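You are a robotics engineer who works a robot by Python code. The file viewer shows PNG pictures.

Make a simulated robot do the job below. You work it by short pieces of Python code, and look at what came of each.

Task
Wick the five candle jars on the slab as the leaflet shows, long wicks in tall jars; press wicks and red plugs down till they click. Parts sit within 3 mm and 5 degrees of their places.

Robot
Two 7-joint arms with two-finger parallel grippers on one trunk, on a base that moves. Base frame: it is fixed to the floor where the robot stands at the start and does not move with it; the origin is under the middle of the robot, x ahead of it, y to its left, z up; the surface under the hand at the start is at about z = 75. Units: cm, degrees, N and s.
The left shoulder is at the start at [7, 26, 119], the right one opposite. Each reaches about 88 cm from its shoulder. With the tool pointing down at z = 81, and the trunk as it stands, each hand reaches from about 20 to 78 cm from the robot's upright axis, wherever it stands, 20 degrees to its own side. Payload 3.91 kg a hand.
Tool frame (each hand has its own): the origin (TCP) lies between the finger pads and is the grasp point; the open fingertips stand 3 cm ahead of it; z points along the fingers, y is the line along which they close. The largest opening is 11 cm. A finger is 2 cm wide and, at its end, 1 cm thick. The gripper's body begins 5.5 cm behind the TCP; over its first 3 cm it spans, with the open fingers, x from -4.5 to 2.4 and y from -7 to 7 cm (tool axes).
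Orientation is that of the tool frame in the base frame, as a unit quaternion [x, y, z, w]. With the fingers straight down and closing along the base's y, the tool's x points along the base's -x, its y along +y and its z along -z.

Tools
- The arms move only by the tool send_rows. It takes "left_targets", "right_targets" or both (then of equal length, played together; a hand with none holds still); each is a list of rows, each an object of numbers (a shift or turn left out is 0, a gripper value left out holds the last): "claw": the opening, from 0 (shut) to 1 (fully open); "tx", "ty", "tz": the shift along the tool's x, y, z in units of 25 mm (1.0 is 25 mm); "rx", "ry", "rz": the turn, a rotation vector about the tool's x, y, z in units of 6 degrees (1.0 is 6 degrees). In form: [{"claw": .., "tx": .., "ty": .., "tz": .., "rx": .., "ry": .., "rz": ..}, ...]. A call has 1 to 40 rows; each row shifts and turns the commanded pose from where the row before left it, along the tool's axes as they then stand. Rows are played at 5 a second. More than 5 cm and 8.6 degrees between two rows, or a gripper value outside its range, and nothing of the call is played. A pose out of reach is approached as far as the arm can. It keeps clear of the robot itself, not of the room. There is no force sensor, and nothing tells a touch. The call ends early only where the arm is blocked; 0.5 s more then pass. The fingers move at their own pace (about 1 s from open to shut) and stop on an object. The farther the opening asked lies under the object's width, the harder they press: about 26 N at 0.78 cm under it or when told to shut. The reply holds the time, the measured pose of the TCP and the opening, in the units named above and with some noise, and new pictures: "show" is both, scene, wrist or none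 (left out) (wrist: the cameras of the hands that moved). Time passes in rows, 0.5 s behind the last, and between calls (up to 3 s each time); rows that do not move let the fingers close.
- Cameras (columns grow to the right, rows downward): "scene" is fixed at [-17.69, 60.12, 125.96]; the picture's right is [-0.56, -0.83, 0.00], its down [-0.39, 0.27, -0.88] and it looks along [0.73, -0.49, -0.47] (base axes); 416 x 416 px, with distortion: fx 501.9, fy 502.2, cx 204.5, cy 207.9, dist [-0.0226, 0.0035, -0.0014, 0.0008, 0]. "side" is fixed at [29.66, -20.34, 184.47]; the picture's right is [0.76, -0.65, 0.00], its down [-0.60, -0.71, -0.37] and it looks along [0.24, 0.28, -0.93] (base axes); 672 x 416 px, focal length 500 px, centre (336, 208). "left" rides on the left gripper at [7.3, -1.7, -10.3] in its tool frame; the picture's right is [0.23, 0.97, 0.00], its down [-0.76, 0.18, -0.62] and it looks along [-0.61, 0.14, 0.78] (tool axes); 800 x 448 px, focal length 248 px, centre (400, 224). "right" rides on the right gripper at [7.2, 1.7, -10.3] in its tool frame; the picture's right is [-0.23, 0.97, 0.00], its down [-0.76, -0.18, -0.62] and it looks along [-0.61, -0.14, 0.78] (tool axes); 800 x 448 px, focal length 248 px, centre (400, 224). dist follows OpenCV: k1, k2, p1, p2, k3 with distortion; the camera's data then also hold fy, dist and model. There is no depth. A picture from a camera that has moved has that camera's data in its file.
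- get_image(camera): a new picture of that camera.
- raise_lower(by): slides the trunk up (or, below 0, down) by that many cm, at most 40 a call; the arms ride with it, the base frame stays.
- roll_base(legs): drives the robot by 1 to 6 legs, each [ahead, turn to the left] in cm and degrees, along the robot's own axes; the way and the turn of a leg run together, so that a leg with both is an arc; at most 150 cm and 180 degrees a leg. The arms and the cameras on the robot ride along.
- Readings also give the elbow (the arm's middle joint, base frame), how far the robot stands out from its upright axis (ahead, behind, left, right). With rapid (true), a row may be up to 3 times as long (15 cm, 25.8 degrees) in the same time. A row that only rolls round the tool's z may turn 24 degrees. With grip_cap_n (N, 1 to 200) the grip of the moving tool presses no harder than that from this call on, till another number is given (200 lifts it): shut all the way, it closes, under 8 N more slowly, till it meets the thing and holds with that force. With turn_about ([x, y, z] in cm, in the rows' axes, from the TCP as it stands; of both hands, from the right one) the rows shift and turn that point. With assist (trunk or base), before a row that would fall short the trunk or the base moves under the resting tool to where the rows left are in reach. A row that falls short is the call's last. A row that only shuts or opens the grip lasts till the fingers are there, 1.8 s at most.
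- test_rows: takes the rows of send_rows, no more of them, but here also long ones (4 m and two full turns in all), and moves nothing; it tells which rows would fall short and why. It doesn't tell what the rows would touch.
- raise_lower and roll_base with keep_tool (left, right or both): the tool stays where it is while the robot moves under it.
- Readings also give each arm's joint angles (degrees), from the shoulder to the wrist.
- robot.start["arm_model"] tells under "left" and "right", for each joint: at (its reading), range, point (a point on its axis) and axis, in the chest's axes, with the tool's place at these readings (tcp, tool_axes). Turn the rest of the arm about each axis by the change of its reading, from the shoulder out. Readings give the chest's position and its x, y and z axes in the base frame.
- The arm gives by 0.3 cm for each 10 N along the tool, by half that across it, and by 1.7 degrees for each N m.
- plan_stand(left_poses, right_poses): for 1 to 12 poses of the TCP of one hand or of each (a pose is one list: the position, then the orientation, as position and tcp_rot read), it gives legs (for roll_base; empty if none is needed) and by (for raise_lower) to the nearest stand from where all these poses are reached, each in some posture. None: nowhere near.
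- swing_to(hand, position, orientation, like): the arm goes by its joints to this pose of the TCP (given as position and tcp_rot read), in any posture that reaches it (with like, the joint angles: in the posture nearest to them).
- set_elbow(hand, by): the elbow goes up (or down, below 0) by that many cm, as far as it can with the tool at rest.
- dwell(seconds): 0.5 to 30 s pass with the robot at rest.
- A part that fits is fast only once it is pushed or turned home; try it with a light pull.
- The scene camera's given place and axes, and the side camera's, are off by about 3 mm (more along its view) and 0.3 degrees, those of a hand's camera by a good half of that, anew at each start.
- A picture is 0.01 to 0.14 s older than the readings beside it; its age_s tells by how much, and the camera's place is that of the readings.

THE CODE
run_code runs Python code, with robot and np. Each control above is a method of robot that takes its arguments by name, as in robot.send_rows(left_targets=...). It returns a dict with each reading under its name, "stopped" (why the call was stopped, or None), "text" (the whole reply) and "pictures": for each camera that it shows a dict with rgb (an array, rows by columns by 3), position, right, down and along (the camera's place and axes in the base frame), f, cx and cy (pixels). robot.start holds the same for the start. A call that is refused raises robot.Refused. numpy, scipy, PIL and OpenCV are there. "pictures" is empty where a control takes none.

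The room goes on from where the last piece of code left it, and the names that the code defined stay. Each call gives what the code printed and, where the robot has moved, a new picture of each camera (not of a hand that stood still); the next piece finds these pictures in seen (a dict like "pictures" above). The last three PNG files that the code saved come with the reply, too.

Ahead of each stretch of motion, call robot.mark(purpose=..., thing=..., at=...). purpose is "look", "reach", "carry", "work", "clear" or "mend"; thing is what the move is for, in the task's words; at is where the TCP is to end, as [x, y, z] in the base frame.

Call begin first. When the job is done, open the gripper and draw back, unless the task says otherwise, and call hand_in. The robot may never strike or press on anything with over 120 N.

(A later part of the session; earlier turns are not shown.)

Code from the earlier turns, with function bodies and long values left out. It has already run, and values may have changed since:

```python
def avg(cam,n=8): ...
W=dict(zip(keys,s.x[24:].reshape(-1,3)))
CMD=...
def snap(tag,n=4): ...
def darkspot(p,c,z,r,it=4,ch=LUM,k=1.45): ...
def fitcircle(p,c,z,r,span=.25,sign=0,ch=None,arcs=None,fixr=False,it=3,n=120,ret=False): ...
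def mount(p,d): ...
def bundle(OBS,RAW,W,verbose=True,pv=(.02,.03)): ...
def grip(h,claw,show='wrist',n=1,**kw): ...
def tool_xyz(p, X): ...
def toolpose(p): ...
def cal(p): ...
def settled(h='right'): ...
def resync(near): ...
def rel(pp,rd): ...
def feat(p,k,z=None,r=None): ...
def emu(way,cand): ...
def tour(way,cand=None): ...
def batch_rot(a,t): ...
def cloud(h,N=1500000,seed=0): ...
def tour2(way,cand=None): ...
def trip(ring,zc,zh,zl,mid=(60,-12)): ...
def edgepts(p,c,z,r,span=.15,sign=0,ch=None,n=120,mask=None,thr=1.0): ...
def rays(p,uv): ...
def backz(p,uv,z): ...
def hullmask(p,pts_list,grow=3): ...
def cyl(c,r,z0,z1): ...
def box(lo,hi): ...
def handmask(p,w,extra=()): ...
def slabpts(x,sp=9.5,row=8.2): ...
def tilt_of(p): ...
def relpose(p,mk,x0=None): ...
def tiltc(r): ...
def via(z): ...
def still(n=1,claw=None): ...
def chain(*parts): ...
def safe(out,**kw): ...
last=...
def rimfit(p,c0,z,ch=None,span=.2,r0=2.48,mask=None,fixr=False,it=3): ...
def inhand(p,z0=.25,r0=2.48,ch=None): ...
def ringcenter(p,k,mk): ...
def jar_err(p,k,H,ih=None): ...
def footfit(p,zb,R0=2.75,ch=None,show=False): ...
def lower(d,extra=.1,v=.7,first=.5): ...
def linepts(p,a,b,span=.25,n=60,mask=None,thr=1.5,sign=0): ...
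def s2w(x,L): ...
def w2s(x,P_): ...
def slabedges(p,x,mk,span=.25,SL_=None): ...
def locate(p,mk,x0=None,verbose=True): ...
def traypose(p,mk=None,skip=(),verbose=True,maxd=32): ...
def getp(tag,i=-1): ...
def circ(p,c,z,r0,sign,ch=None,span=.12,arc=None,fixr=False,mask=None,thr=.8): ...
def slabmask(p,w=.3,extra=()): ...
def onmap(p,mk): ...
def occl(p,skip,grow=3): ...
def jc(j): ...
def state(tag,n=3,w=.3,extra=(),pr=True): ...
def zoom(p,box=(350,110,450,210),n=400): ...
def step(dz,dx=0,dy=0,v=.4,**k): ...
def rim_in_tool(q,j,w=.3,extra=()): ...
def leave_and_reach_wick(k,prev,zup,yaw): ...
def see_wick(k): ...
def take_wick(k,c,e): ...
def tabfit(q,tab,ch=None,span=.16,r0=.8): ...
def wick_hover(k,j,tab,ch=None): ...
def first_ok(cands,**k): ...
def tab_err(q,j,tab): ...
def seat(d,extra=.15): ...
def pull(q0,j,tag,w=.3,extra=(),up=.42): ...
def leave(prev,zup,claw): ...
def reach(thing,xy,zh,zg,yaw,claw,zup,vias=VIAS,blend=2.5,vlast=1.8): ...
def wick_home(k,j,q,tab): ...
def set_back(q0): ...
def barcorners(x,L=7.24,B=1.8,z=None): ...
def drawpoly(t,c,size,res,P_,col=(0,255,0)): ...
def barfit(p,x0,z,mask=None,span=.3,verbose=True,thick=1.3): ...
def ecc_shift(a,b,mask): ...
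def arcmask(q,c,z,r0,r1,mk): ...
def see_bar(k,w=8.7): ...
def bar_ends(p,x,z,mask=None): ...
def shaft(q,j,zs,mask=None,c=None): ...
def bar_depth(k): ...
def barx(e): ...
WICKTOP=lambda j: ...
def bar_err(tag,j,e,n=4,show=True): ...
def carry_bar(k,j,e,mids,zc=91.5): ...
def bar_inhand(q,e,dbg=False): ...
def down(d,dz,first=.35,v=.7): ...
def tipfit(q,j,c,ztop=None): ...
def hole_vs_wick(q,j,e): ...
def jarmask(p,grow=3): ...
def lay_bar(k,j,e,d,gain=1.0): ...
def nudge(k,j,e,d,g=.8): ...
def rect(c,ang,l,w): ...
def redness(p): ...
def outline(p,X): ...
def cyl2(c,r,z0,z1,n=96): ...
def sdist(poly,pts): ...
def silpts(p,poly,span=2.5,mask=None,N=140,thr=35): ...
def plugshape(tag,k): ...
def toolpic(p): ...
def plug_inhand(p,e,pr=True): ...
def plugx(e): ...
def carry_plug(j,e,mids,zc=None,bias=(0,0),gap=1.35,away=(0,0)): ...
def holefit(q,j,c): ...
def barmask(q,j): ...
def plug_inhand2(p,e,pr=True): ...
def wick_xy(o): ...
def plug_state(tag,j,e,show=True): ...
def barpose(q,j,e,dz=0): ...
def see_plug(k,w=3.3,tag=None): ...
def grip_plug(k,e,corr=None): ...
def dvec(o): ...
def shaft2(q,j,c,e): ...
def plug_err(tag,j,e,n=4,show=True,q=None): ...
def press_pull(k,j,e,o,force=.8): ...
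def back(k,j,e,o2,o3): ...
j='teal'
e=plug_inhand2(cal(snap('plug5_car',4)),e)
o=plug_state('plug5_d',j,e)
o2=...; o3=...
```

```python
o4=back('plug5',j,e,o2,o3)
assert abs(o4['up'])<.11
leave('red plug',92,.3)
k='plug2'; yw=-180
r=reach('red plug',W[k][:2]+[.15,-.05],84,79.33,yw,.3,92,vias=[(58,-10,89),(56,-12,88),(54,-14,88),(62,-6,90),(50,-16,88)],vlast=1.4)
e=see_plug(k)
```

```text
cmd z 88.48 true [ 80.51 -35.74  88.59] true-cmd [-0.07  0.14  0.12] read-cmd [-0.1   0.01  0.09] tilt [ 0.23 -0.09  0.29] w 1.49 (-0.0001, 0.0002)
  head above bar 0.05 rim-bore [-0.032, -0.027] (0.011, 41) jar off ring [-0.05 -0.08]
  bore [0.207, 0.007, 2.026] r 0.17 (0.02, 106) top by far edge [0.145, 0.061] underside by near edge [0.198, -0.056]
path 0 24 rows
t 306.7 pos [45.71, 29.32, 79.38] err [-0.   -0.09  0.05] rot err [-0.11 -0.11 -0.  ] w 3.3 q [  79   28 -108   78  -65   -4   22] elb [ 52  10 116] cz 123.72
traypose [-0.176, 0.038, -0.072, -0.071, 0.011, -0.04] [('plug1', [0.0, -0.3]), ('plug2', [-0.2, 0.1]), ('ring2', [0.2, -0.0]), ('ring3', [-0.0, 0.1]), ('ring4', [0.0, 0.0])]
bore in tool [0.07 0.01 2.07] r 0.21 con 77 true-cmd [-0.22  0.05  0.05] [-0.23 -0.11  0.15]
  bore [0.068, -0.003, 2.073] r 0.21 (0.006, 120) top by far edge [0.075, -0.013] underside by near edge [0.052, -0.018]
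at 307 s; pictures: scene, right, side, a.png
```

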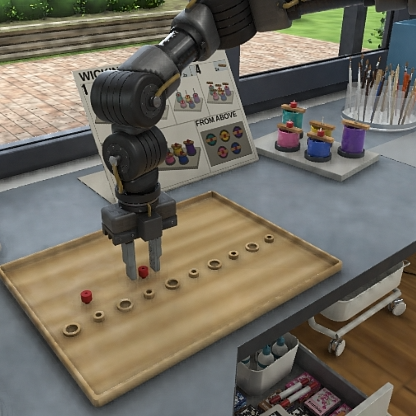

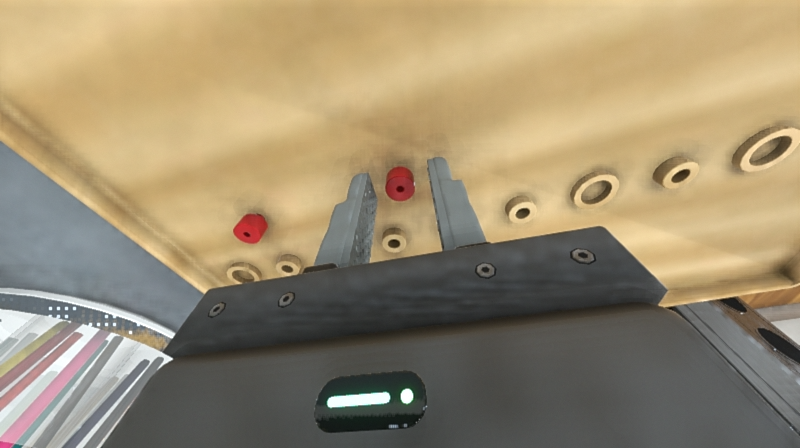

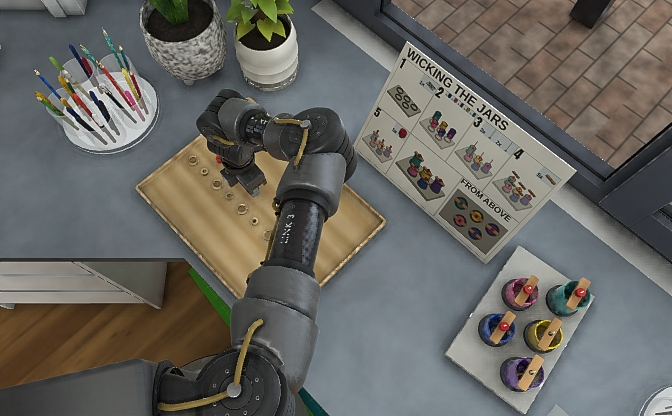

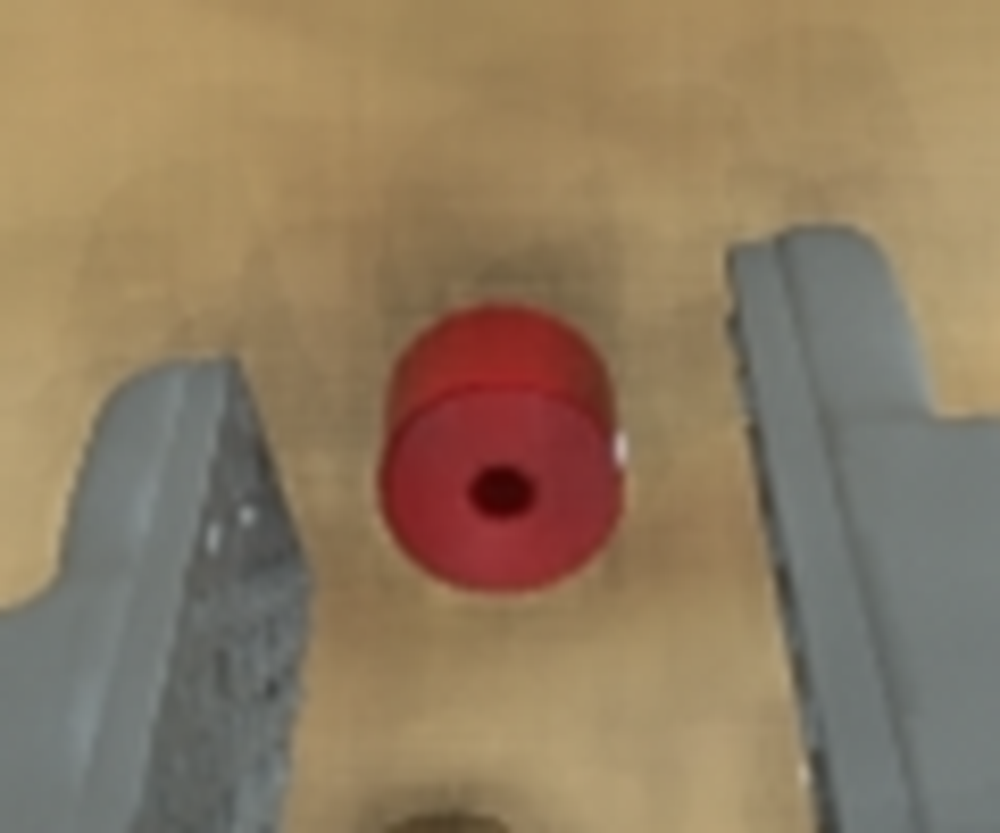

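```python
e=grip_plug(k,e)
assert abs(e[1]-.047)<.04 and abs(last['right_gripper_width']-1.52)<.1
j='yellow'
r=carry_plug(j,e,[[(60,-14,89.8)],[(57,-14,89.5)],[(54,-14,89.5)]],bias=(.06,-.14),gap=.55,zc=91.2)
e=plug_inhand2(cal(snap('plug2_car',4)),e); o=plug_err('plug2_hover',j,e)
```

```text
t 307.5 pos [45.57, 29.27, 79.28] err [-0.14 -0.14 -0.05] rot err [-0.11 -0.11 -0.  ] w 1.52 q [  79   29 -108   78  -65   -5   22] elb [ 52   9 116] cz 123.72
  bore [0.111, 0.06, 2.073] r 0.21 (0.007, 120) top by far edge [0.115, 0.047] underside by near edge [0.103, 0.042]
path 0 22 rows
t 312.4 pos [71.33, -37.79, 89.26] err [0.08 0.07 0.05] rot err [-0.39 -0.12  0.36] w 1.52 q [  76  111 -106   72  -64   13   13] elb [ 49 -40 126] cz 123.43
  bore [0.121, 0.043, 2.073] r 0.20 (0.004, 120) top by far edge [0.124, 0.046] underside by near edge [0.102, 0.048]
  cmd z 89.21 true [ 71.18 -37.66  89.26] true-cmd [-0.07  0.2   0.05] read-cmd [0.08 0.07 0.05] tilt [-0.33 -0.23  0.42] w 1.52 (0.0, 0.0001)
  gap 0.60 rim-bore [-0.025, -0.03] (0.008, 39) hole-bore [-0.12, -0.045] (0.014, 92) shaft [-0.01, 0.31] 12 => d [-0.062, -0.033]
at 312 s; pictures: scene, right, side, a.png
```

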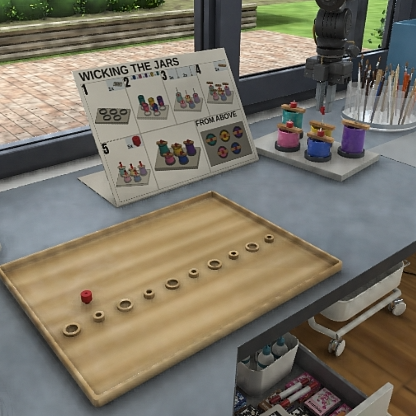

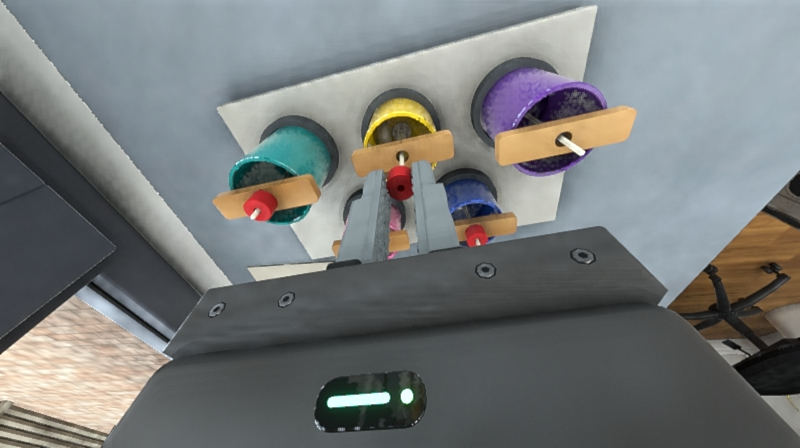

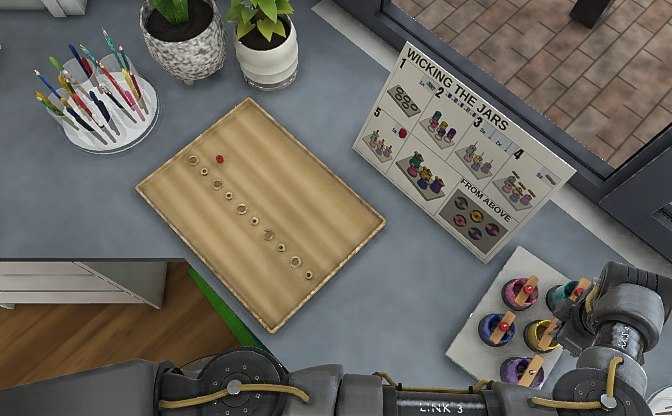

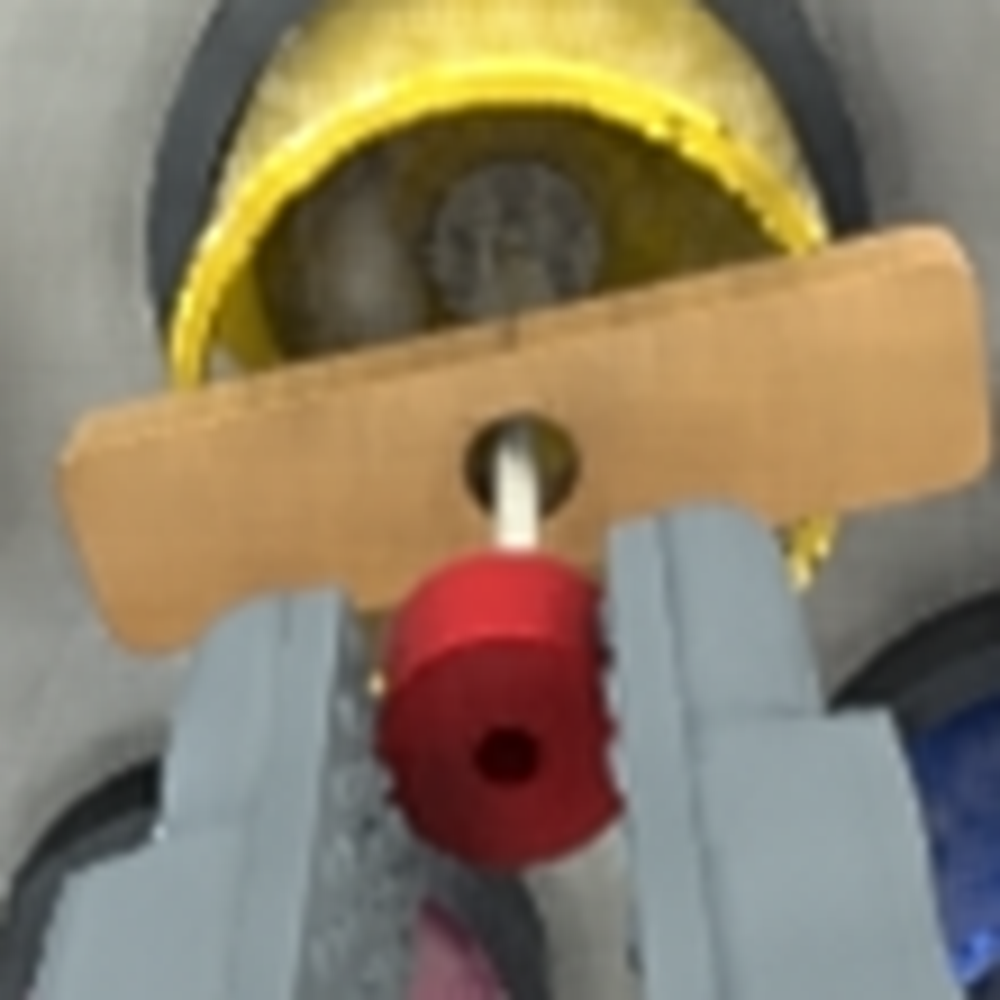

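```python
p0,p=getp('plug2_open'),getp('plug2_grip'); mk=handmask(p0,3.3)|handmask(p,1.5); a,b=[traypose(x,mk,verbose=False,maxd=45) for x in(p0,p)]; dz=toolpose(b)[0][2]-toolpose(a)[0][2]; print(toolpose(b)[0]-toolpose(a)[0])
e=plug_inhand2(getp('plug2_car'),e+[0,0,dz]); o=plug_err('',j,e,q=o['q'])
step(-(o['gap']-.22),*(o['d']*.5),v=.3)
o=plug_err('plug2_a',j,e)
```

```text
[-0.07 -0.07 -0.02]
  bore [0.131, 0.046, 2.055] r 0.20 (0.004, 120) top by far edge [0.135, 0.05] underside by near edge [0.111, 0.05]
  gap 0.62 rim-bore [-0.025, -0.019] (0.008, 39) hole-bore [-0.119, -0.035] (0.014, 92) shaft [-0.01, 0.31] 12 => d [-0.062, -0.023]
  cmd z 88.81 true [ 71.19 -37.69  88.86] true-cmd [-0.03  0.18  0.05] read-cmd [0.06 0.13 0.11] tilt [-0.25 -0.13  0.43] w 1.52 (-0.0001, 0.0002)
  gap 0.22 rim-bore [-0.035, -0.0] (0.018, 39) hole-bore [-0.088, -0.007] (0.012, 92) shaft [-0.025, 0.32] 12 => d [-0.036, -0.002]
at 313 s; pictures: scene, right, side, a.png
```

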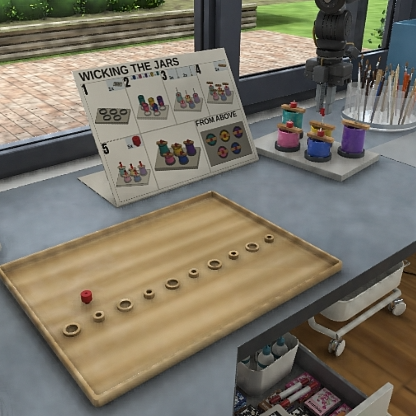

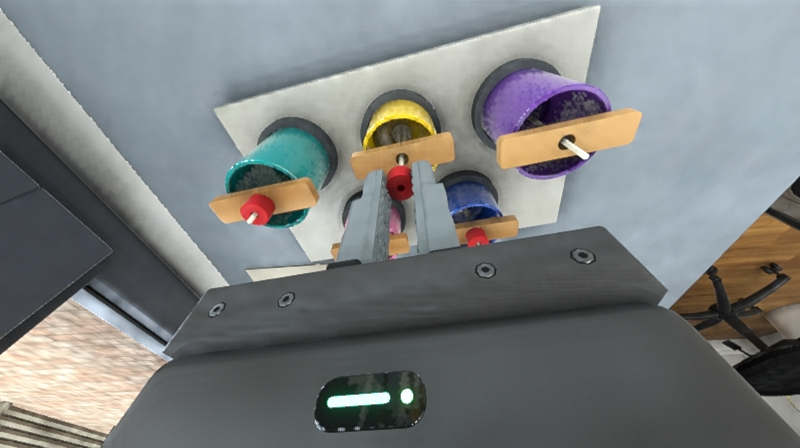

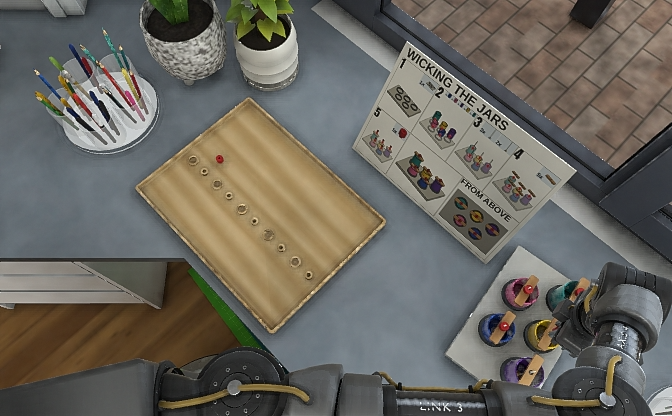

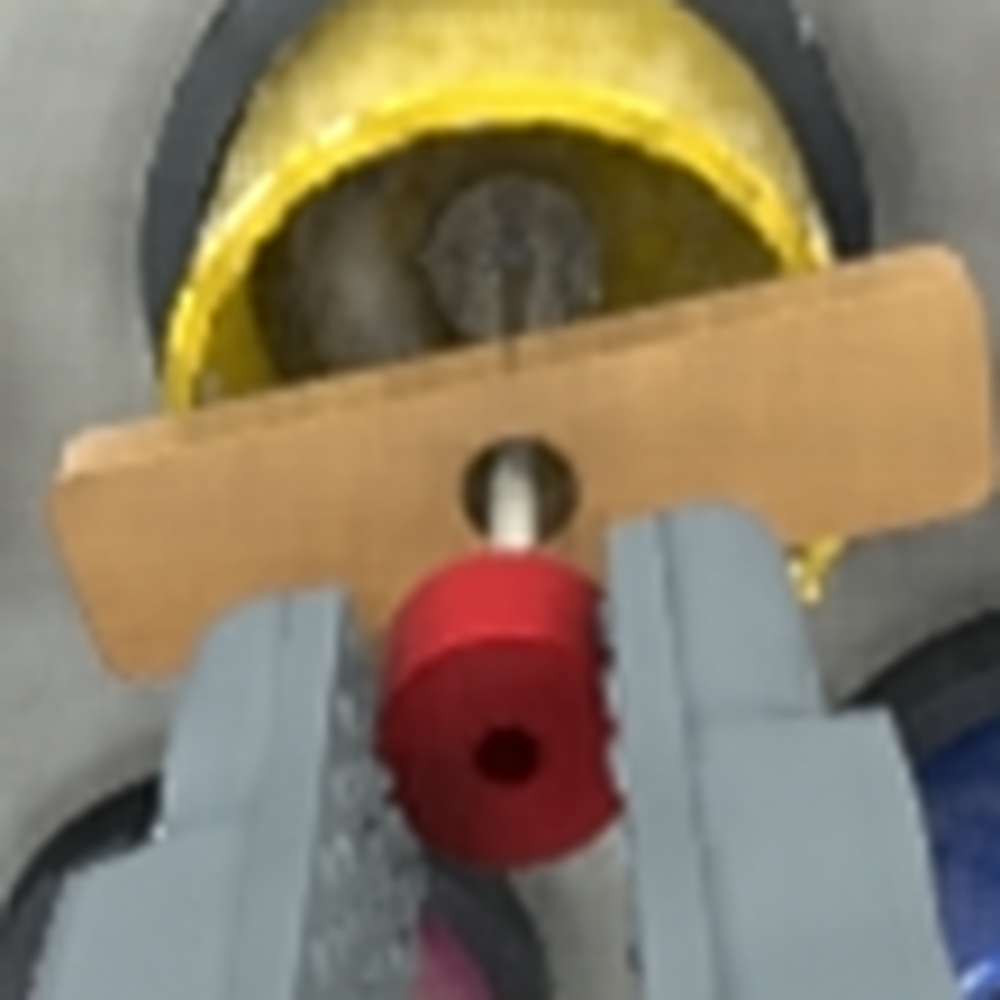

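```python
robot.mark(purpose='work',thing='red plug',at=[*CMD['right']['p'][:2],86.08])
down(o['d']*.6,-.75,first=.15,v=.25)
o=plug_err('plug2_c',j,e); plug_inhand2(o['q'],e)
if o['gap']<-.38:
    step(-(o['gap']+2.57-.3),*((o['hole']-o['b'][:2]+o['d'])/2*.6),v=.45); o=plug_state('plug2_d',j,e)
```

```text
cmd z 88.06 true [ 71.11 -37.75  88.22] true-cmd [-0.09  0.12  0.15] read-cmd [-0.1  -0.02  0.16] tilt [-0.23 -0.17  0.44] w 1.52 (0.0, 0.0001)
  gap -0.43 rim-bore [0.046, 0.059] (0.008, 39) hole-bore [-0.014, 0.042] (0.016, 92) shaft [-0.005, 0.31] 5 => d [0.021, 0.055]
  bore [0.132, 0.045, 2.055] r 0.20 (0.004, 120) top by far edge [0.133, 0.048] underside by near edge [0.103, 0.046]
  cmd z 86.22 true [ 71.18 -37.66  86.25] true-cmd [-0.02  0.18  0.03] read-cmd [0.02 0.16 0.01] tilt [-0.28 -0.1   0.42] w 1.52 (-0.0001, 0.0003)
  head above bar 0.18 rim-bore [-0.007, -0.051] (0.009, 40) jar off ring [-0.05 -0.11]
  bore [0.097, 0.069, 2.055] r 0.27 (0.021, 108) top by far edge [0.135, 0.056] underside by near edge [0.093, 0.059]
at 316 s; pictures: scene, right, side, a.png
```

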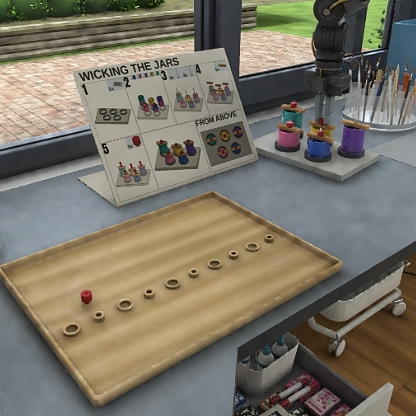

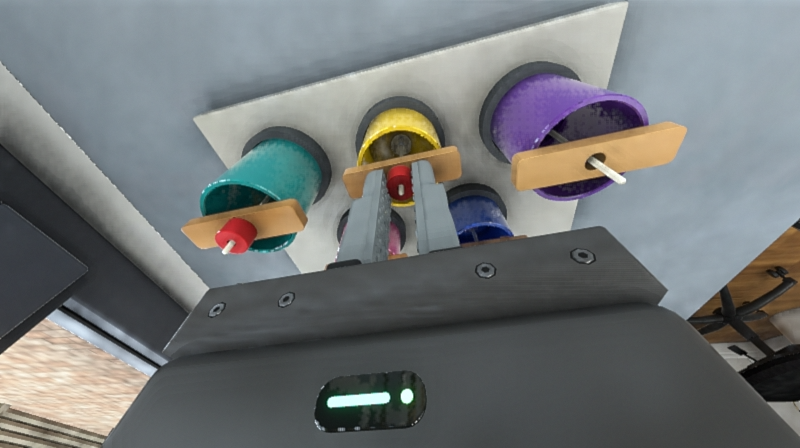

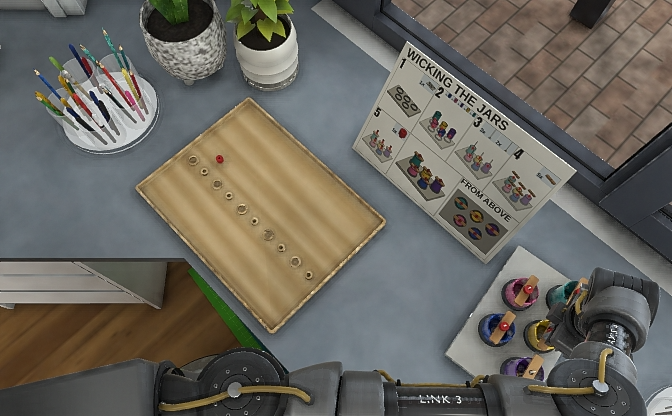

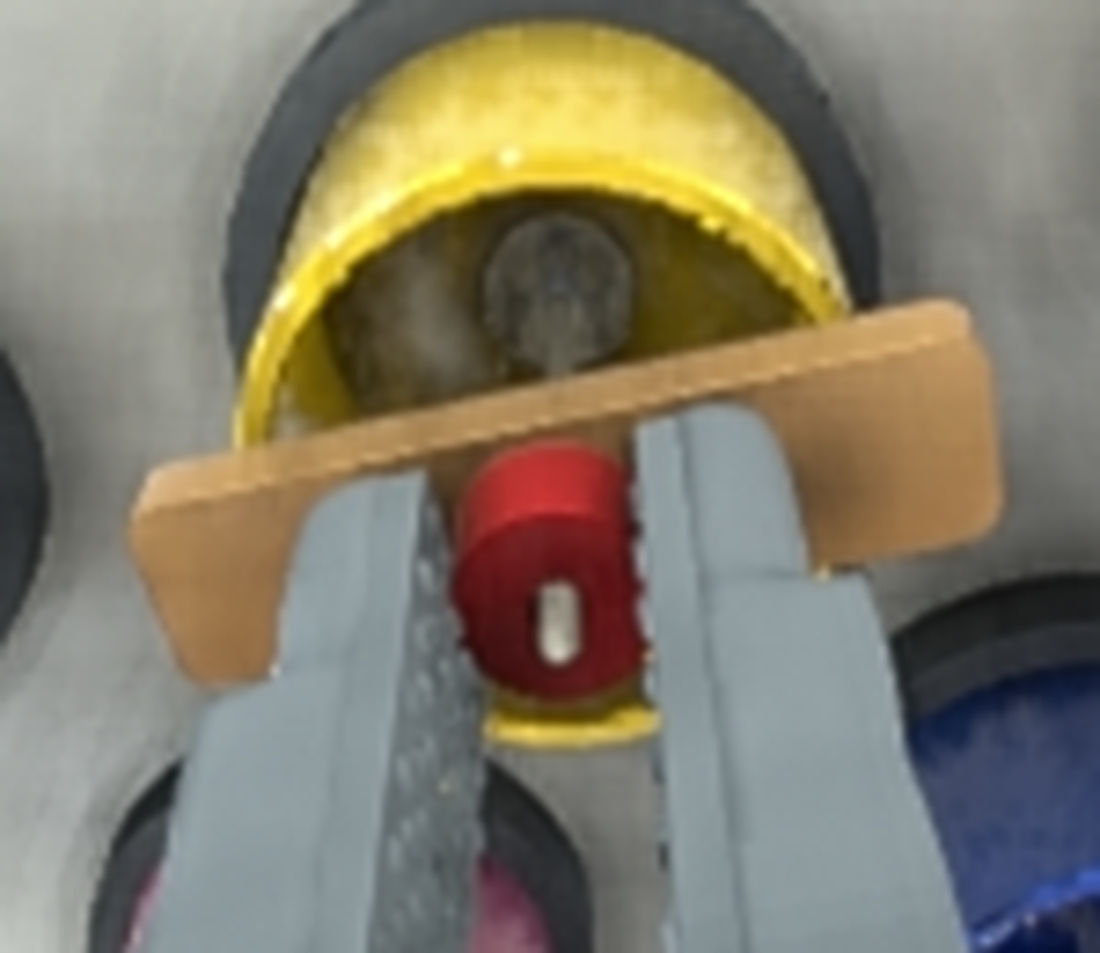

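```python
o2,o3=press_pull('plug2',j,e,o)
```

```text
cmd z 85.23 true [ 71.15 -37.64  86.01] true-cmd [-0.04  0.22  0.78] read-cmd [-0.04  0.14  0.7 ] tilt [ 0.02 -0.29  0.46] w 1.5 (0.0002, -0.002)
  head above bar -0.06 rim-bore [0.01, -0.078] (0.009, 39) jar off ring [-0.05 -0.1 ]
  bore [0.168, 0.048, 2.055] r 0.27 (0.02, 105) top by far edge [0.091, 0.04] underside by near edge [0.177, -0.08]
  cmd z 86.33 true [ 71.17 -37.65  86.39] true-cmd [-0.02  0.21  0.06] read-cmd [-0.01  0.09  0.01] tilt [ 0.14 -0.06  0.47] w 1.5 (-0.0001, -0.0001)
  head above bar 0.32 rim-bore [-0.018, -0.078] (0.012, 39) jar off ring [-0.07 -0.1 ]
  bore [0.172, 0.083, 2.055] r 0.27 (0.012, 109) top by far edge [0.079, 0.039] underside by near edge [0.177, -0.079]
far edge of bar in hand [ 0.09 -0.06] [ 0.09 -0.07]
at 318 s; pictures: scene, side, a.png
```

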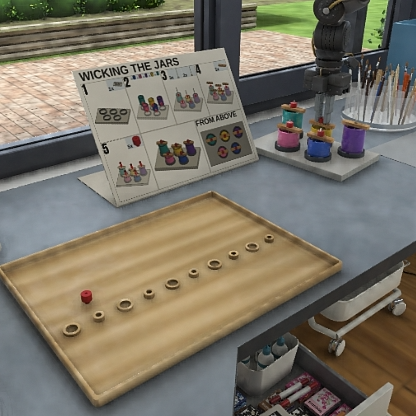

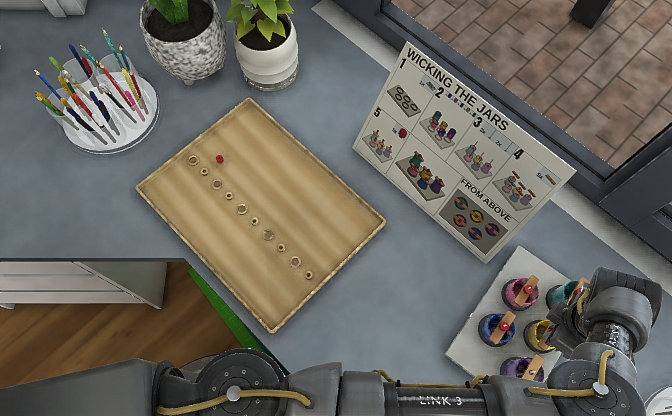

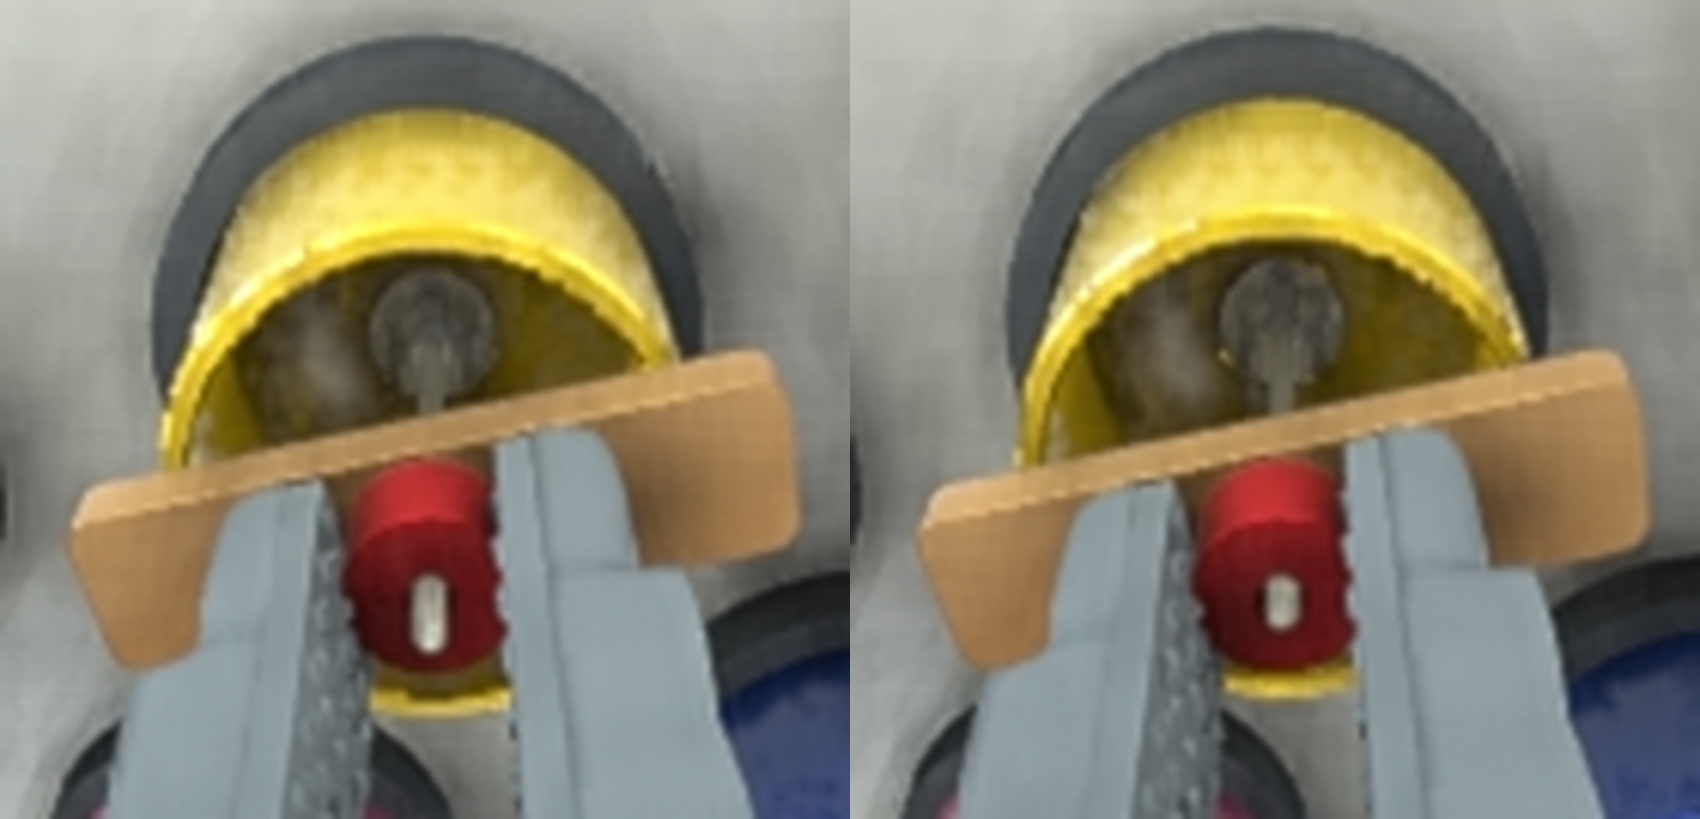

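```python
o3['d']=o3['d']*.5; o4=back('plug2',j,e,o2,o3)
sd=avg('side',2)
for name,uv in [('white pot edge',(262,92)),('speckled pot edge',(190,82)),('pens',(148,100)),('leaf',(262,45))]:
    print(name,[backz(sd,np.array([uv],float),z)[0].round(1) for z in(76,85,95)])
```

```text
cmd z 85.90 true [ 71.14 -37.62  86.02] true-cmd [-0.05  0.26  0.12] read-cmd [-0.06  0.11  0.13] tilt [0.09 0.09 0.47] w 1.5 (-0.0002, 0.0002)
  head above bar -0.06 rim-bore [0.056, -0.098] (0.009, 39) jar off ring [-0.04 -0.1 ]
  bore [0.167, 0.035, 2.055] r 0.27 (0.017, 97) top by far edge [0.091, 0.045] underside by near edge [0.178, -0.088]
white pot edge [array([63.7, 49.2]), array([60.9, 43.4]), array([57.8, 37. ])]
speckled pot edge [array([51.4, 63.7]), array([49.6, 56.7]), array([47.6, 49. ])]
pens [array([40.1, 66.1]), array([39.2, 58.9]), array([38.3, 50.9])]
leaf [array([72.8, 61.1]), array([69.2, 54.3]), array([65.2, 46.8])]
at 318 s; pictures: scene, right, side
```

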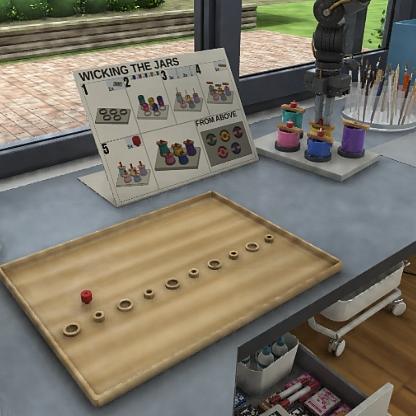

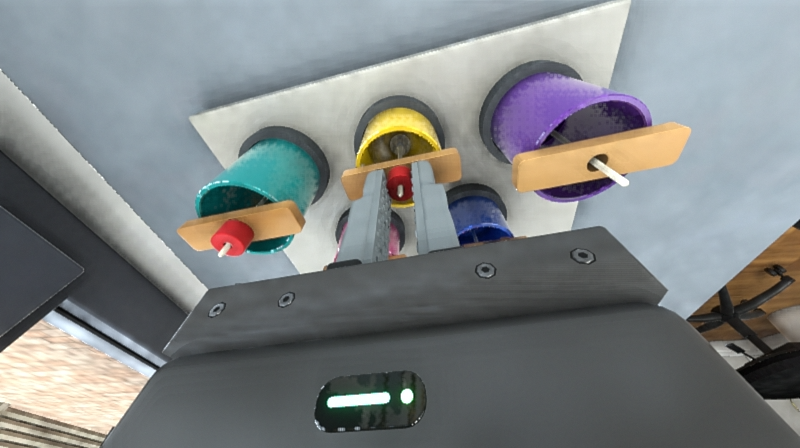

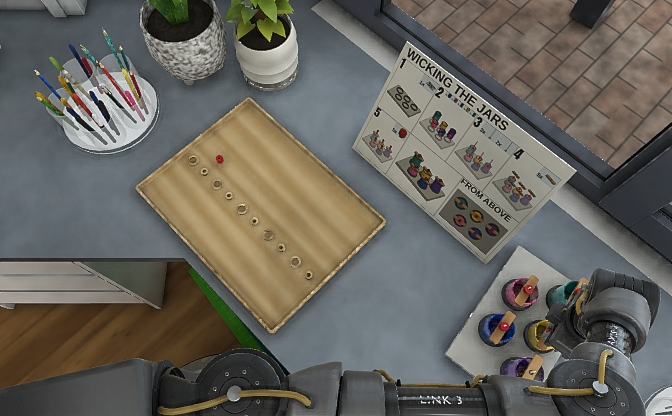

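```python
leave('red plug',91,.3)
k='plug1'; yw=-180
r=reach('red plug',W[k][:2]+[.17,-.05],84,79.33,yw,.3,90.5,vias=[(58,-10,89),(56,-12,88),(54,-14,88),(62,-6,90),(50,-16,88)],vlast=1.4)
e=see_plug(k)
```

```text
path 0 26 rows
t 324.7 pos [44.62, 39.87, 79.24] err [-0.06 -0.08 -0.09] rot err [ 0.   -0.34 -0.  ] w 3.3 q [  78    8 -114   39  -65   11    9] elb [ 41  18 115] cz 123.93
traypose [-0.144, 0.006, 0.013, -0.029, 0.017, -0.054] [('plug1', [-0.2, -0.0]), ('ring1', [0.2, -0.1]), ('ring2', [0.1, 0.0]), ('ring3', [-0.0, 0.1])]
bore in tool [-0.04  0.    2.03] r 0.21 con 93 true-cmd [-0.14  0.05  0.01] [-0.02 -0.22 -0.05]
  bore [-0.044, -0.006, 2.031] r 0.21 (0.004, 120) top by far edge [-0.043, -0.014] underside by near edge [-0.068, -0.019]
at 325 s; pictures: scene, right, side, a.png
```

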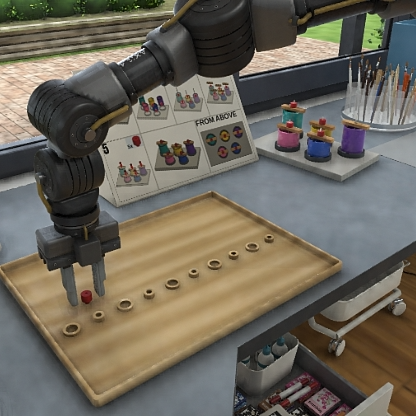

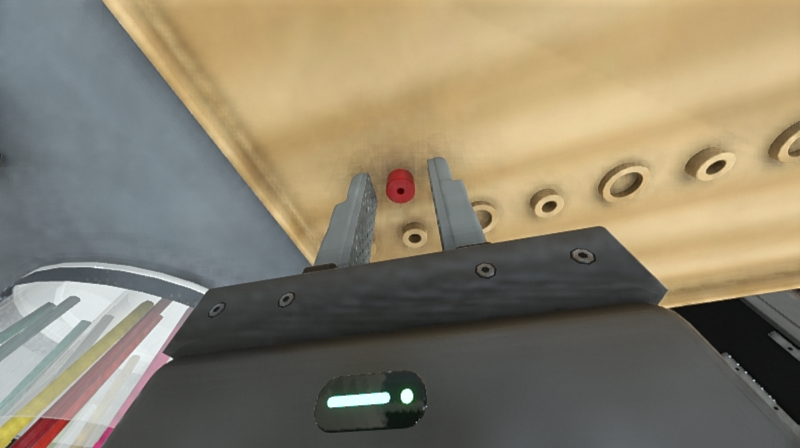

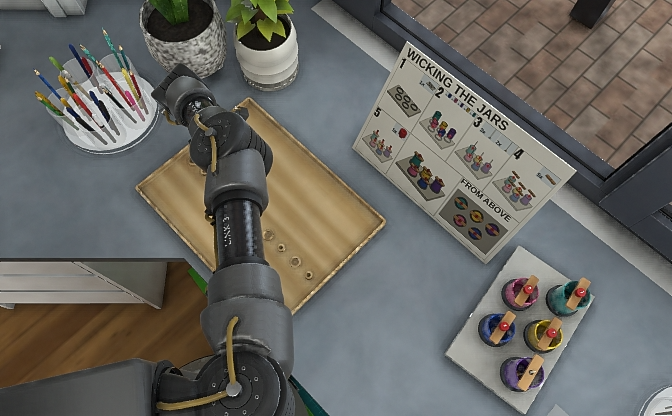

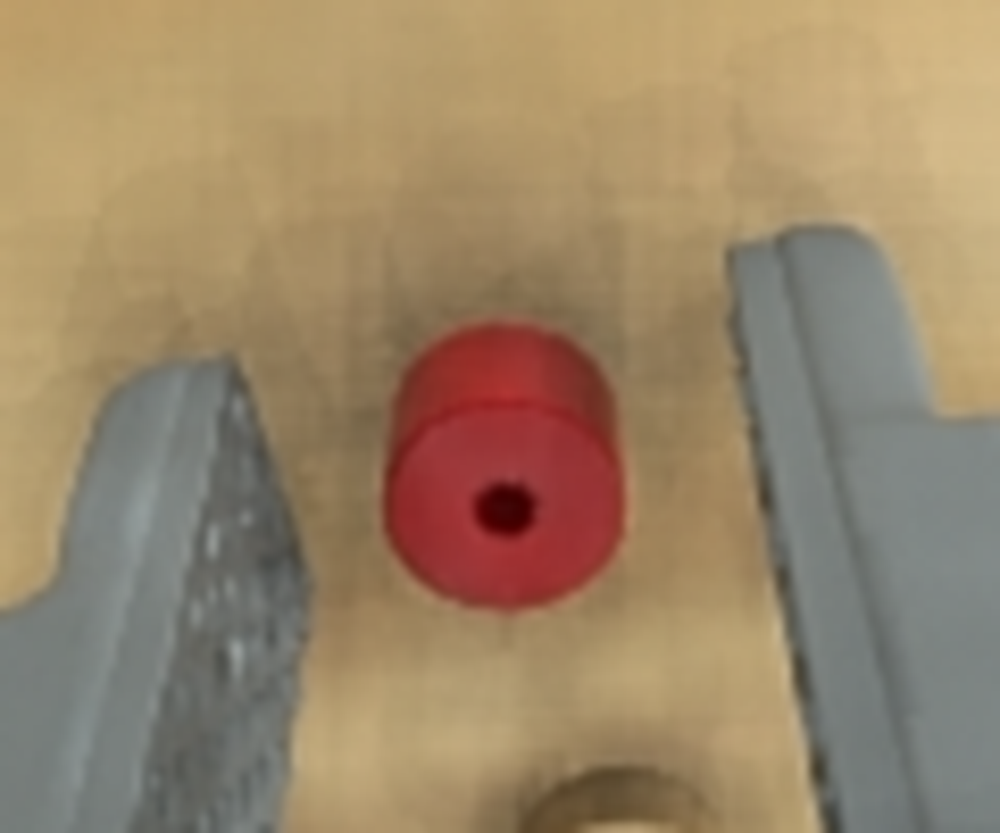

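```python
e=grip_plug(k,e)
assert abs(e[1]-.047)<.04 and abs(last['right_gripper_width']-1.52)<.1
j='purple'
r=carry_plug(j,e,[[(56,-12,89),(59.5,-29,93)],[(54,-14,89),(58,-29,93)],[(58,-10,90),(60,-29,93)]],bias=(.04,-.13),gap=.55,zc=93.3)
e=plug_inhand2(cal(snap('plug1_car',4)),e); o=plug_err('plug1_hover',j,e)
```

```text
t 325.5 pos [44.62, 39.88, 79.22] err [-0.06 -0.07 -0.11] rot err [ 0.   -0.34 -0.  ] w 1.49 q [  78    8 -114   39  -65   11    9] elb [ 41  18 115] cz 123.93
  bore [-0.076, 0.058, 2.031] r 0.22 (0.006, 120) top by far edge [-0.076, 0.036] underside by near edge [-0.091, 0.043]
path 0 25 rows
t 330.9 pos [62.17, -39.92, 91.6] err [ 0.13  0.03 -0.07] rot err [-0.23 -0.11  0.36] w 1.48 q [  73  127 -104   95  -62    8   19] elb [ 42 -46 129] cz 123.56
  bore [-0.062, 0.042, 2.031] r 0.21 (0.005, 120) top by far edge [-0.061, 0.049] underside by near edge [-0.084, 0.041]
  cmd z 91.67 true [ 62.19 -39.9   91.55] true-cmd [ 0.15  0.06 -0.12] read-cmd [ 0.13  0.03 -0.07] tilt [-0.02 -0.12  0.42] w 1.48 (-0.0001, 0.0003)
  gap 0.43 rim-bore [-0.238, 0.046] (0.011, 40) hole-bore [-0.278, 0.03] (0.015, 92) shaft [-0.005, 0.305] 12 => d [-0.253, 0.042]
at 331 s; pictures: scene, right, side, a.png
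```

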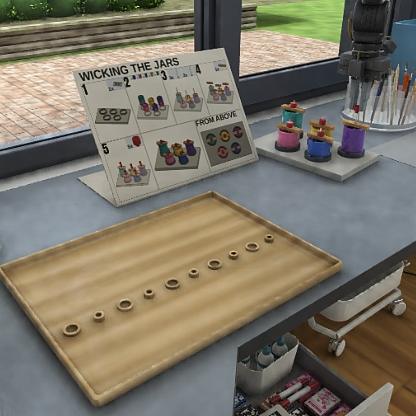

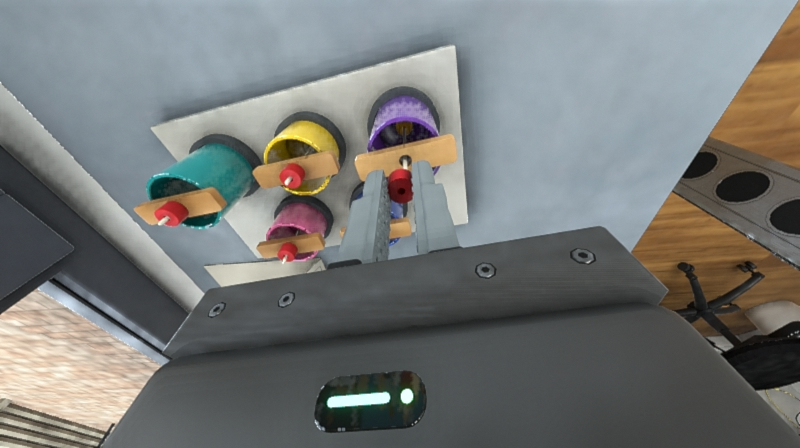

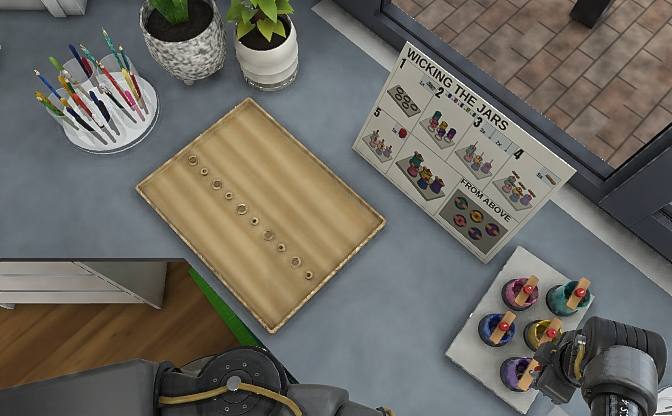

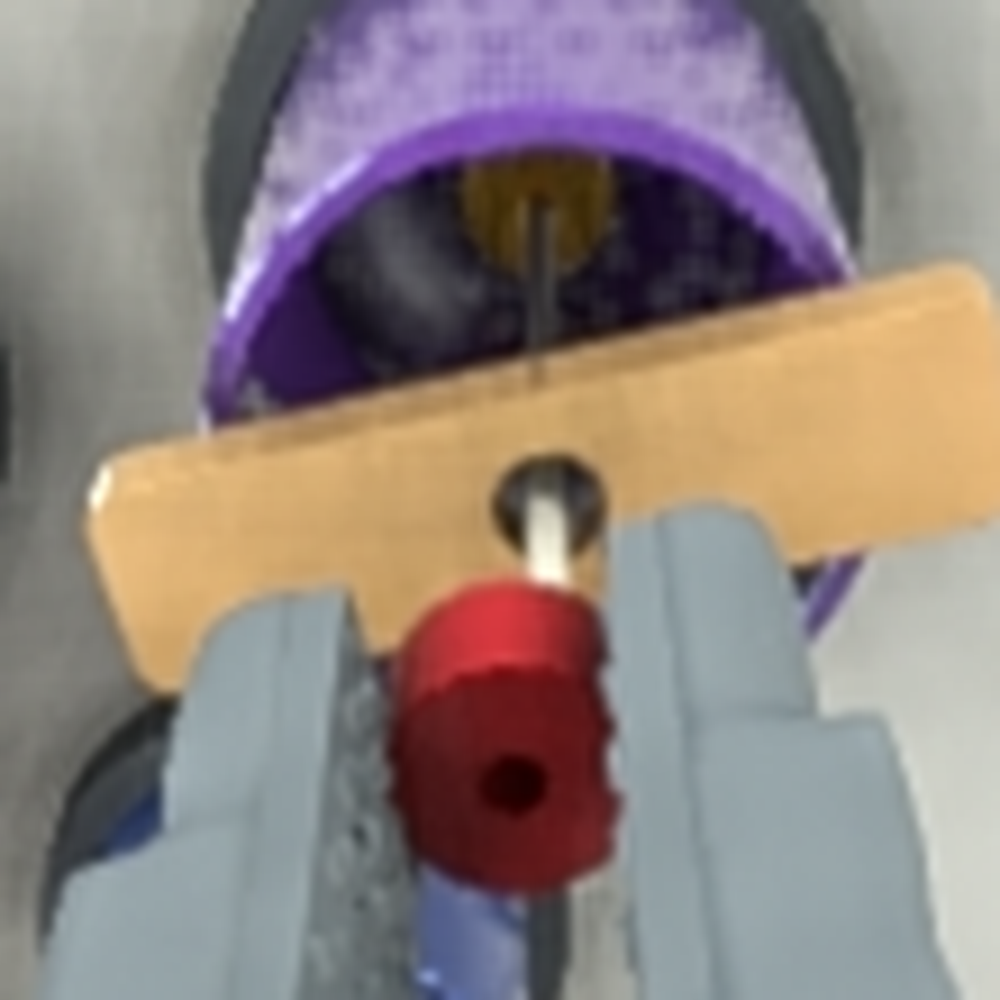

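```python
step(-.25,-.13,0.0,v=.25)
o=plug_err('plug1_a',j,e)
```

```text
cmd z 91.42 true [ 62.08 -39.75  91.41] true-cmd [ 0.17  0.2  -0.02] read-cmd [0.2  0.09 0.06] tilt [-0.24 -0.14  0.37] w 1.48 (-0.0001, 0.0002)
  gap 0.28 rim-bore [-0.12, -0.053] (0.015, 39) hole-bore [-0.165, -0.059] (0.01, 92) shaft [-0.002, 0.31] 12 => d [-0.14, -0.055]
at 332 s; pictures: scene, side, a.png
```

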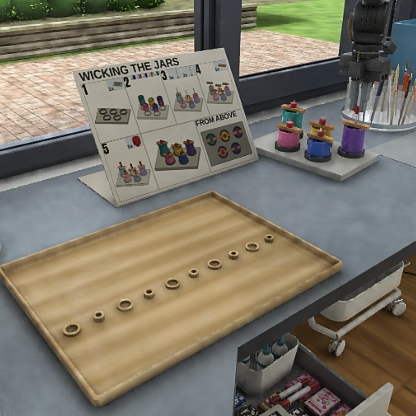

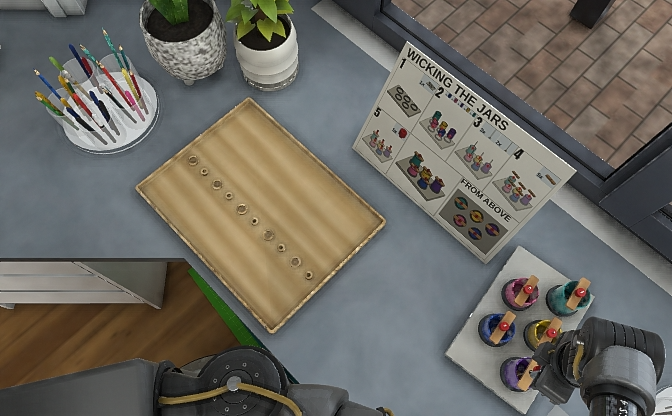

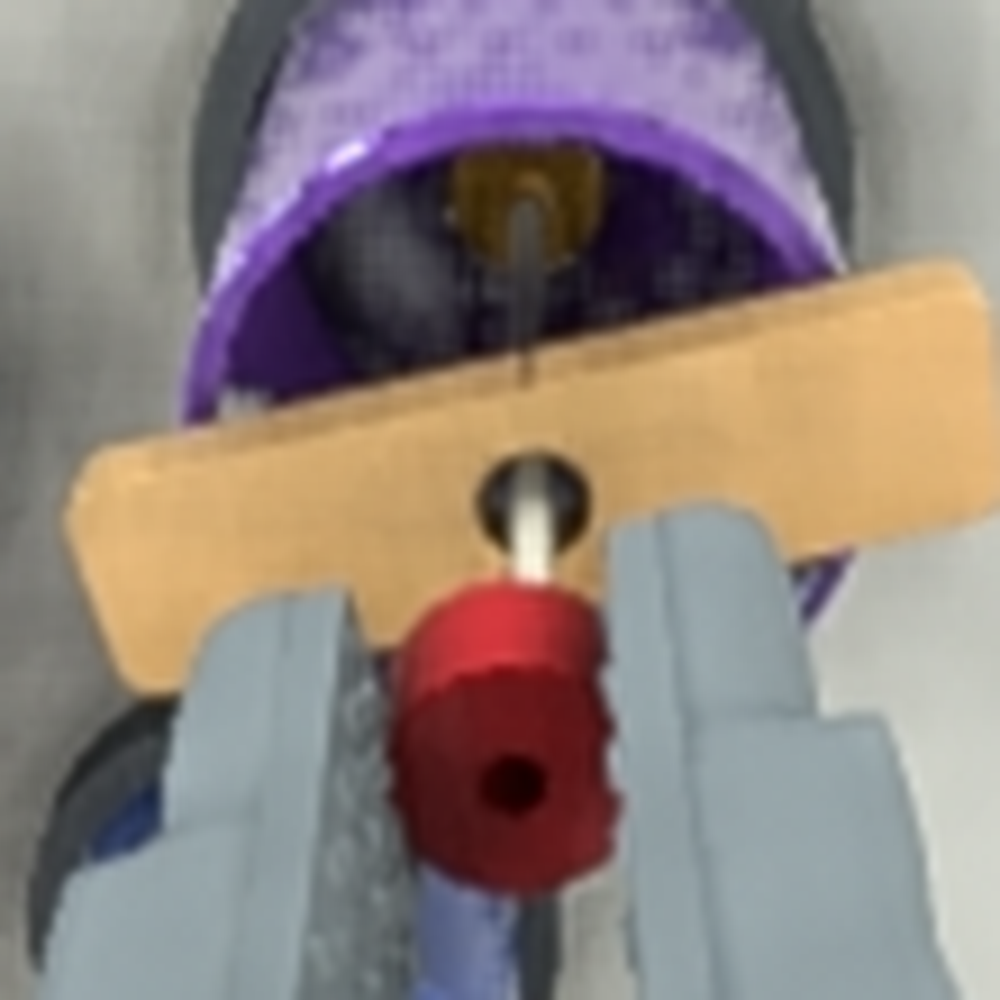

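```python
step(-.16,-.07,-.03,v=.2)
o=plug_err('plug1_b',j,e)
```

```text
cmd z 91.26 true [ 61.93 -39.81  91.13] true-cmd [ 0.09  0.17 -0.13] read-cmd [0.17 0.01 0.12] tilt [-0.06 -0.18  0.28] w 1.48 (0.0, 0.0002)
  gap 0.01 rim-bore [0.008, -0.024] (0.013, 39) hole-bore [-0.033, -0.055] (0.012, 92) shaft [0.01, 0.305] 12 => d [-0.022, -0.031]
at 332 s; pictures: scene, side, a.png
```

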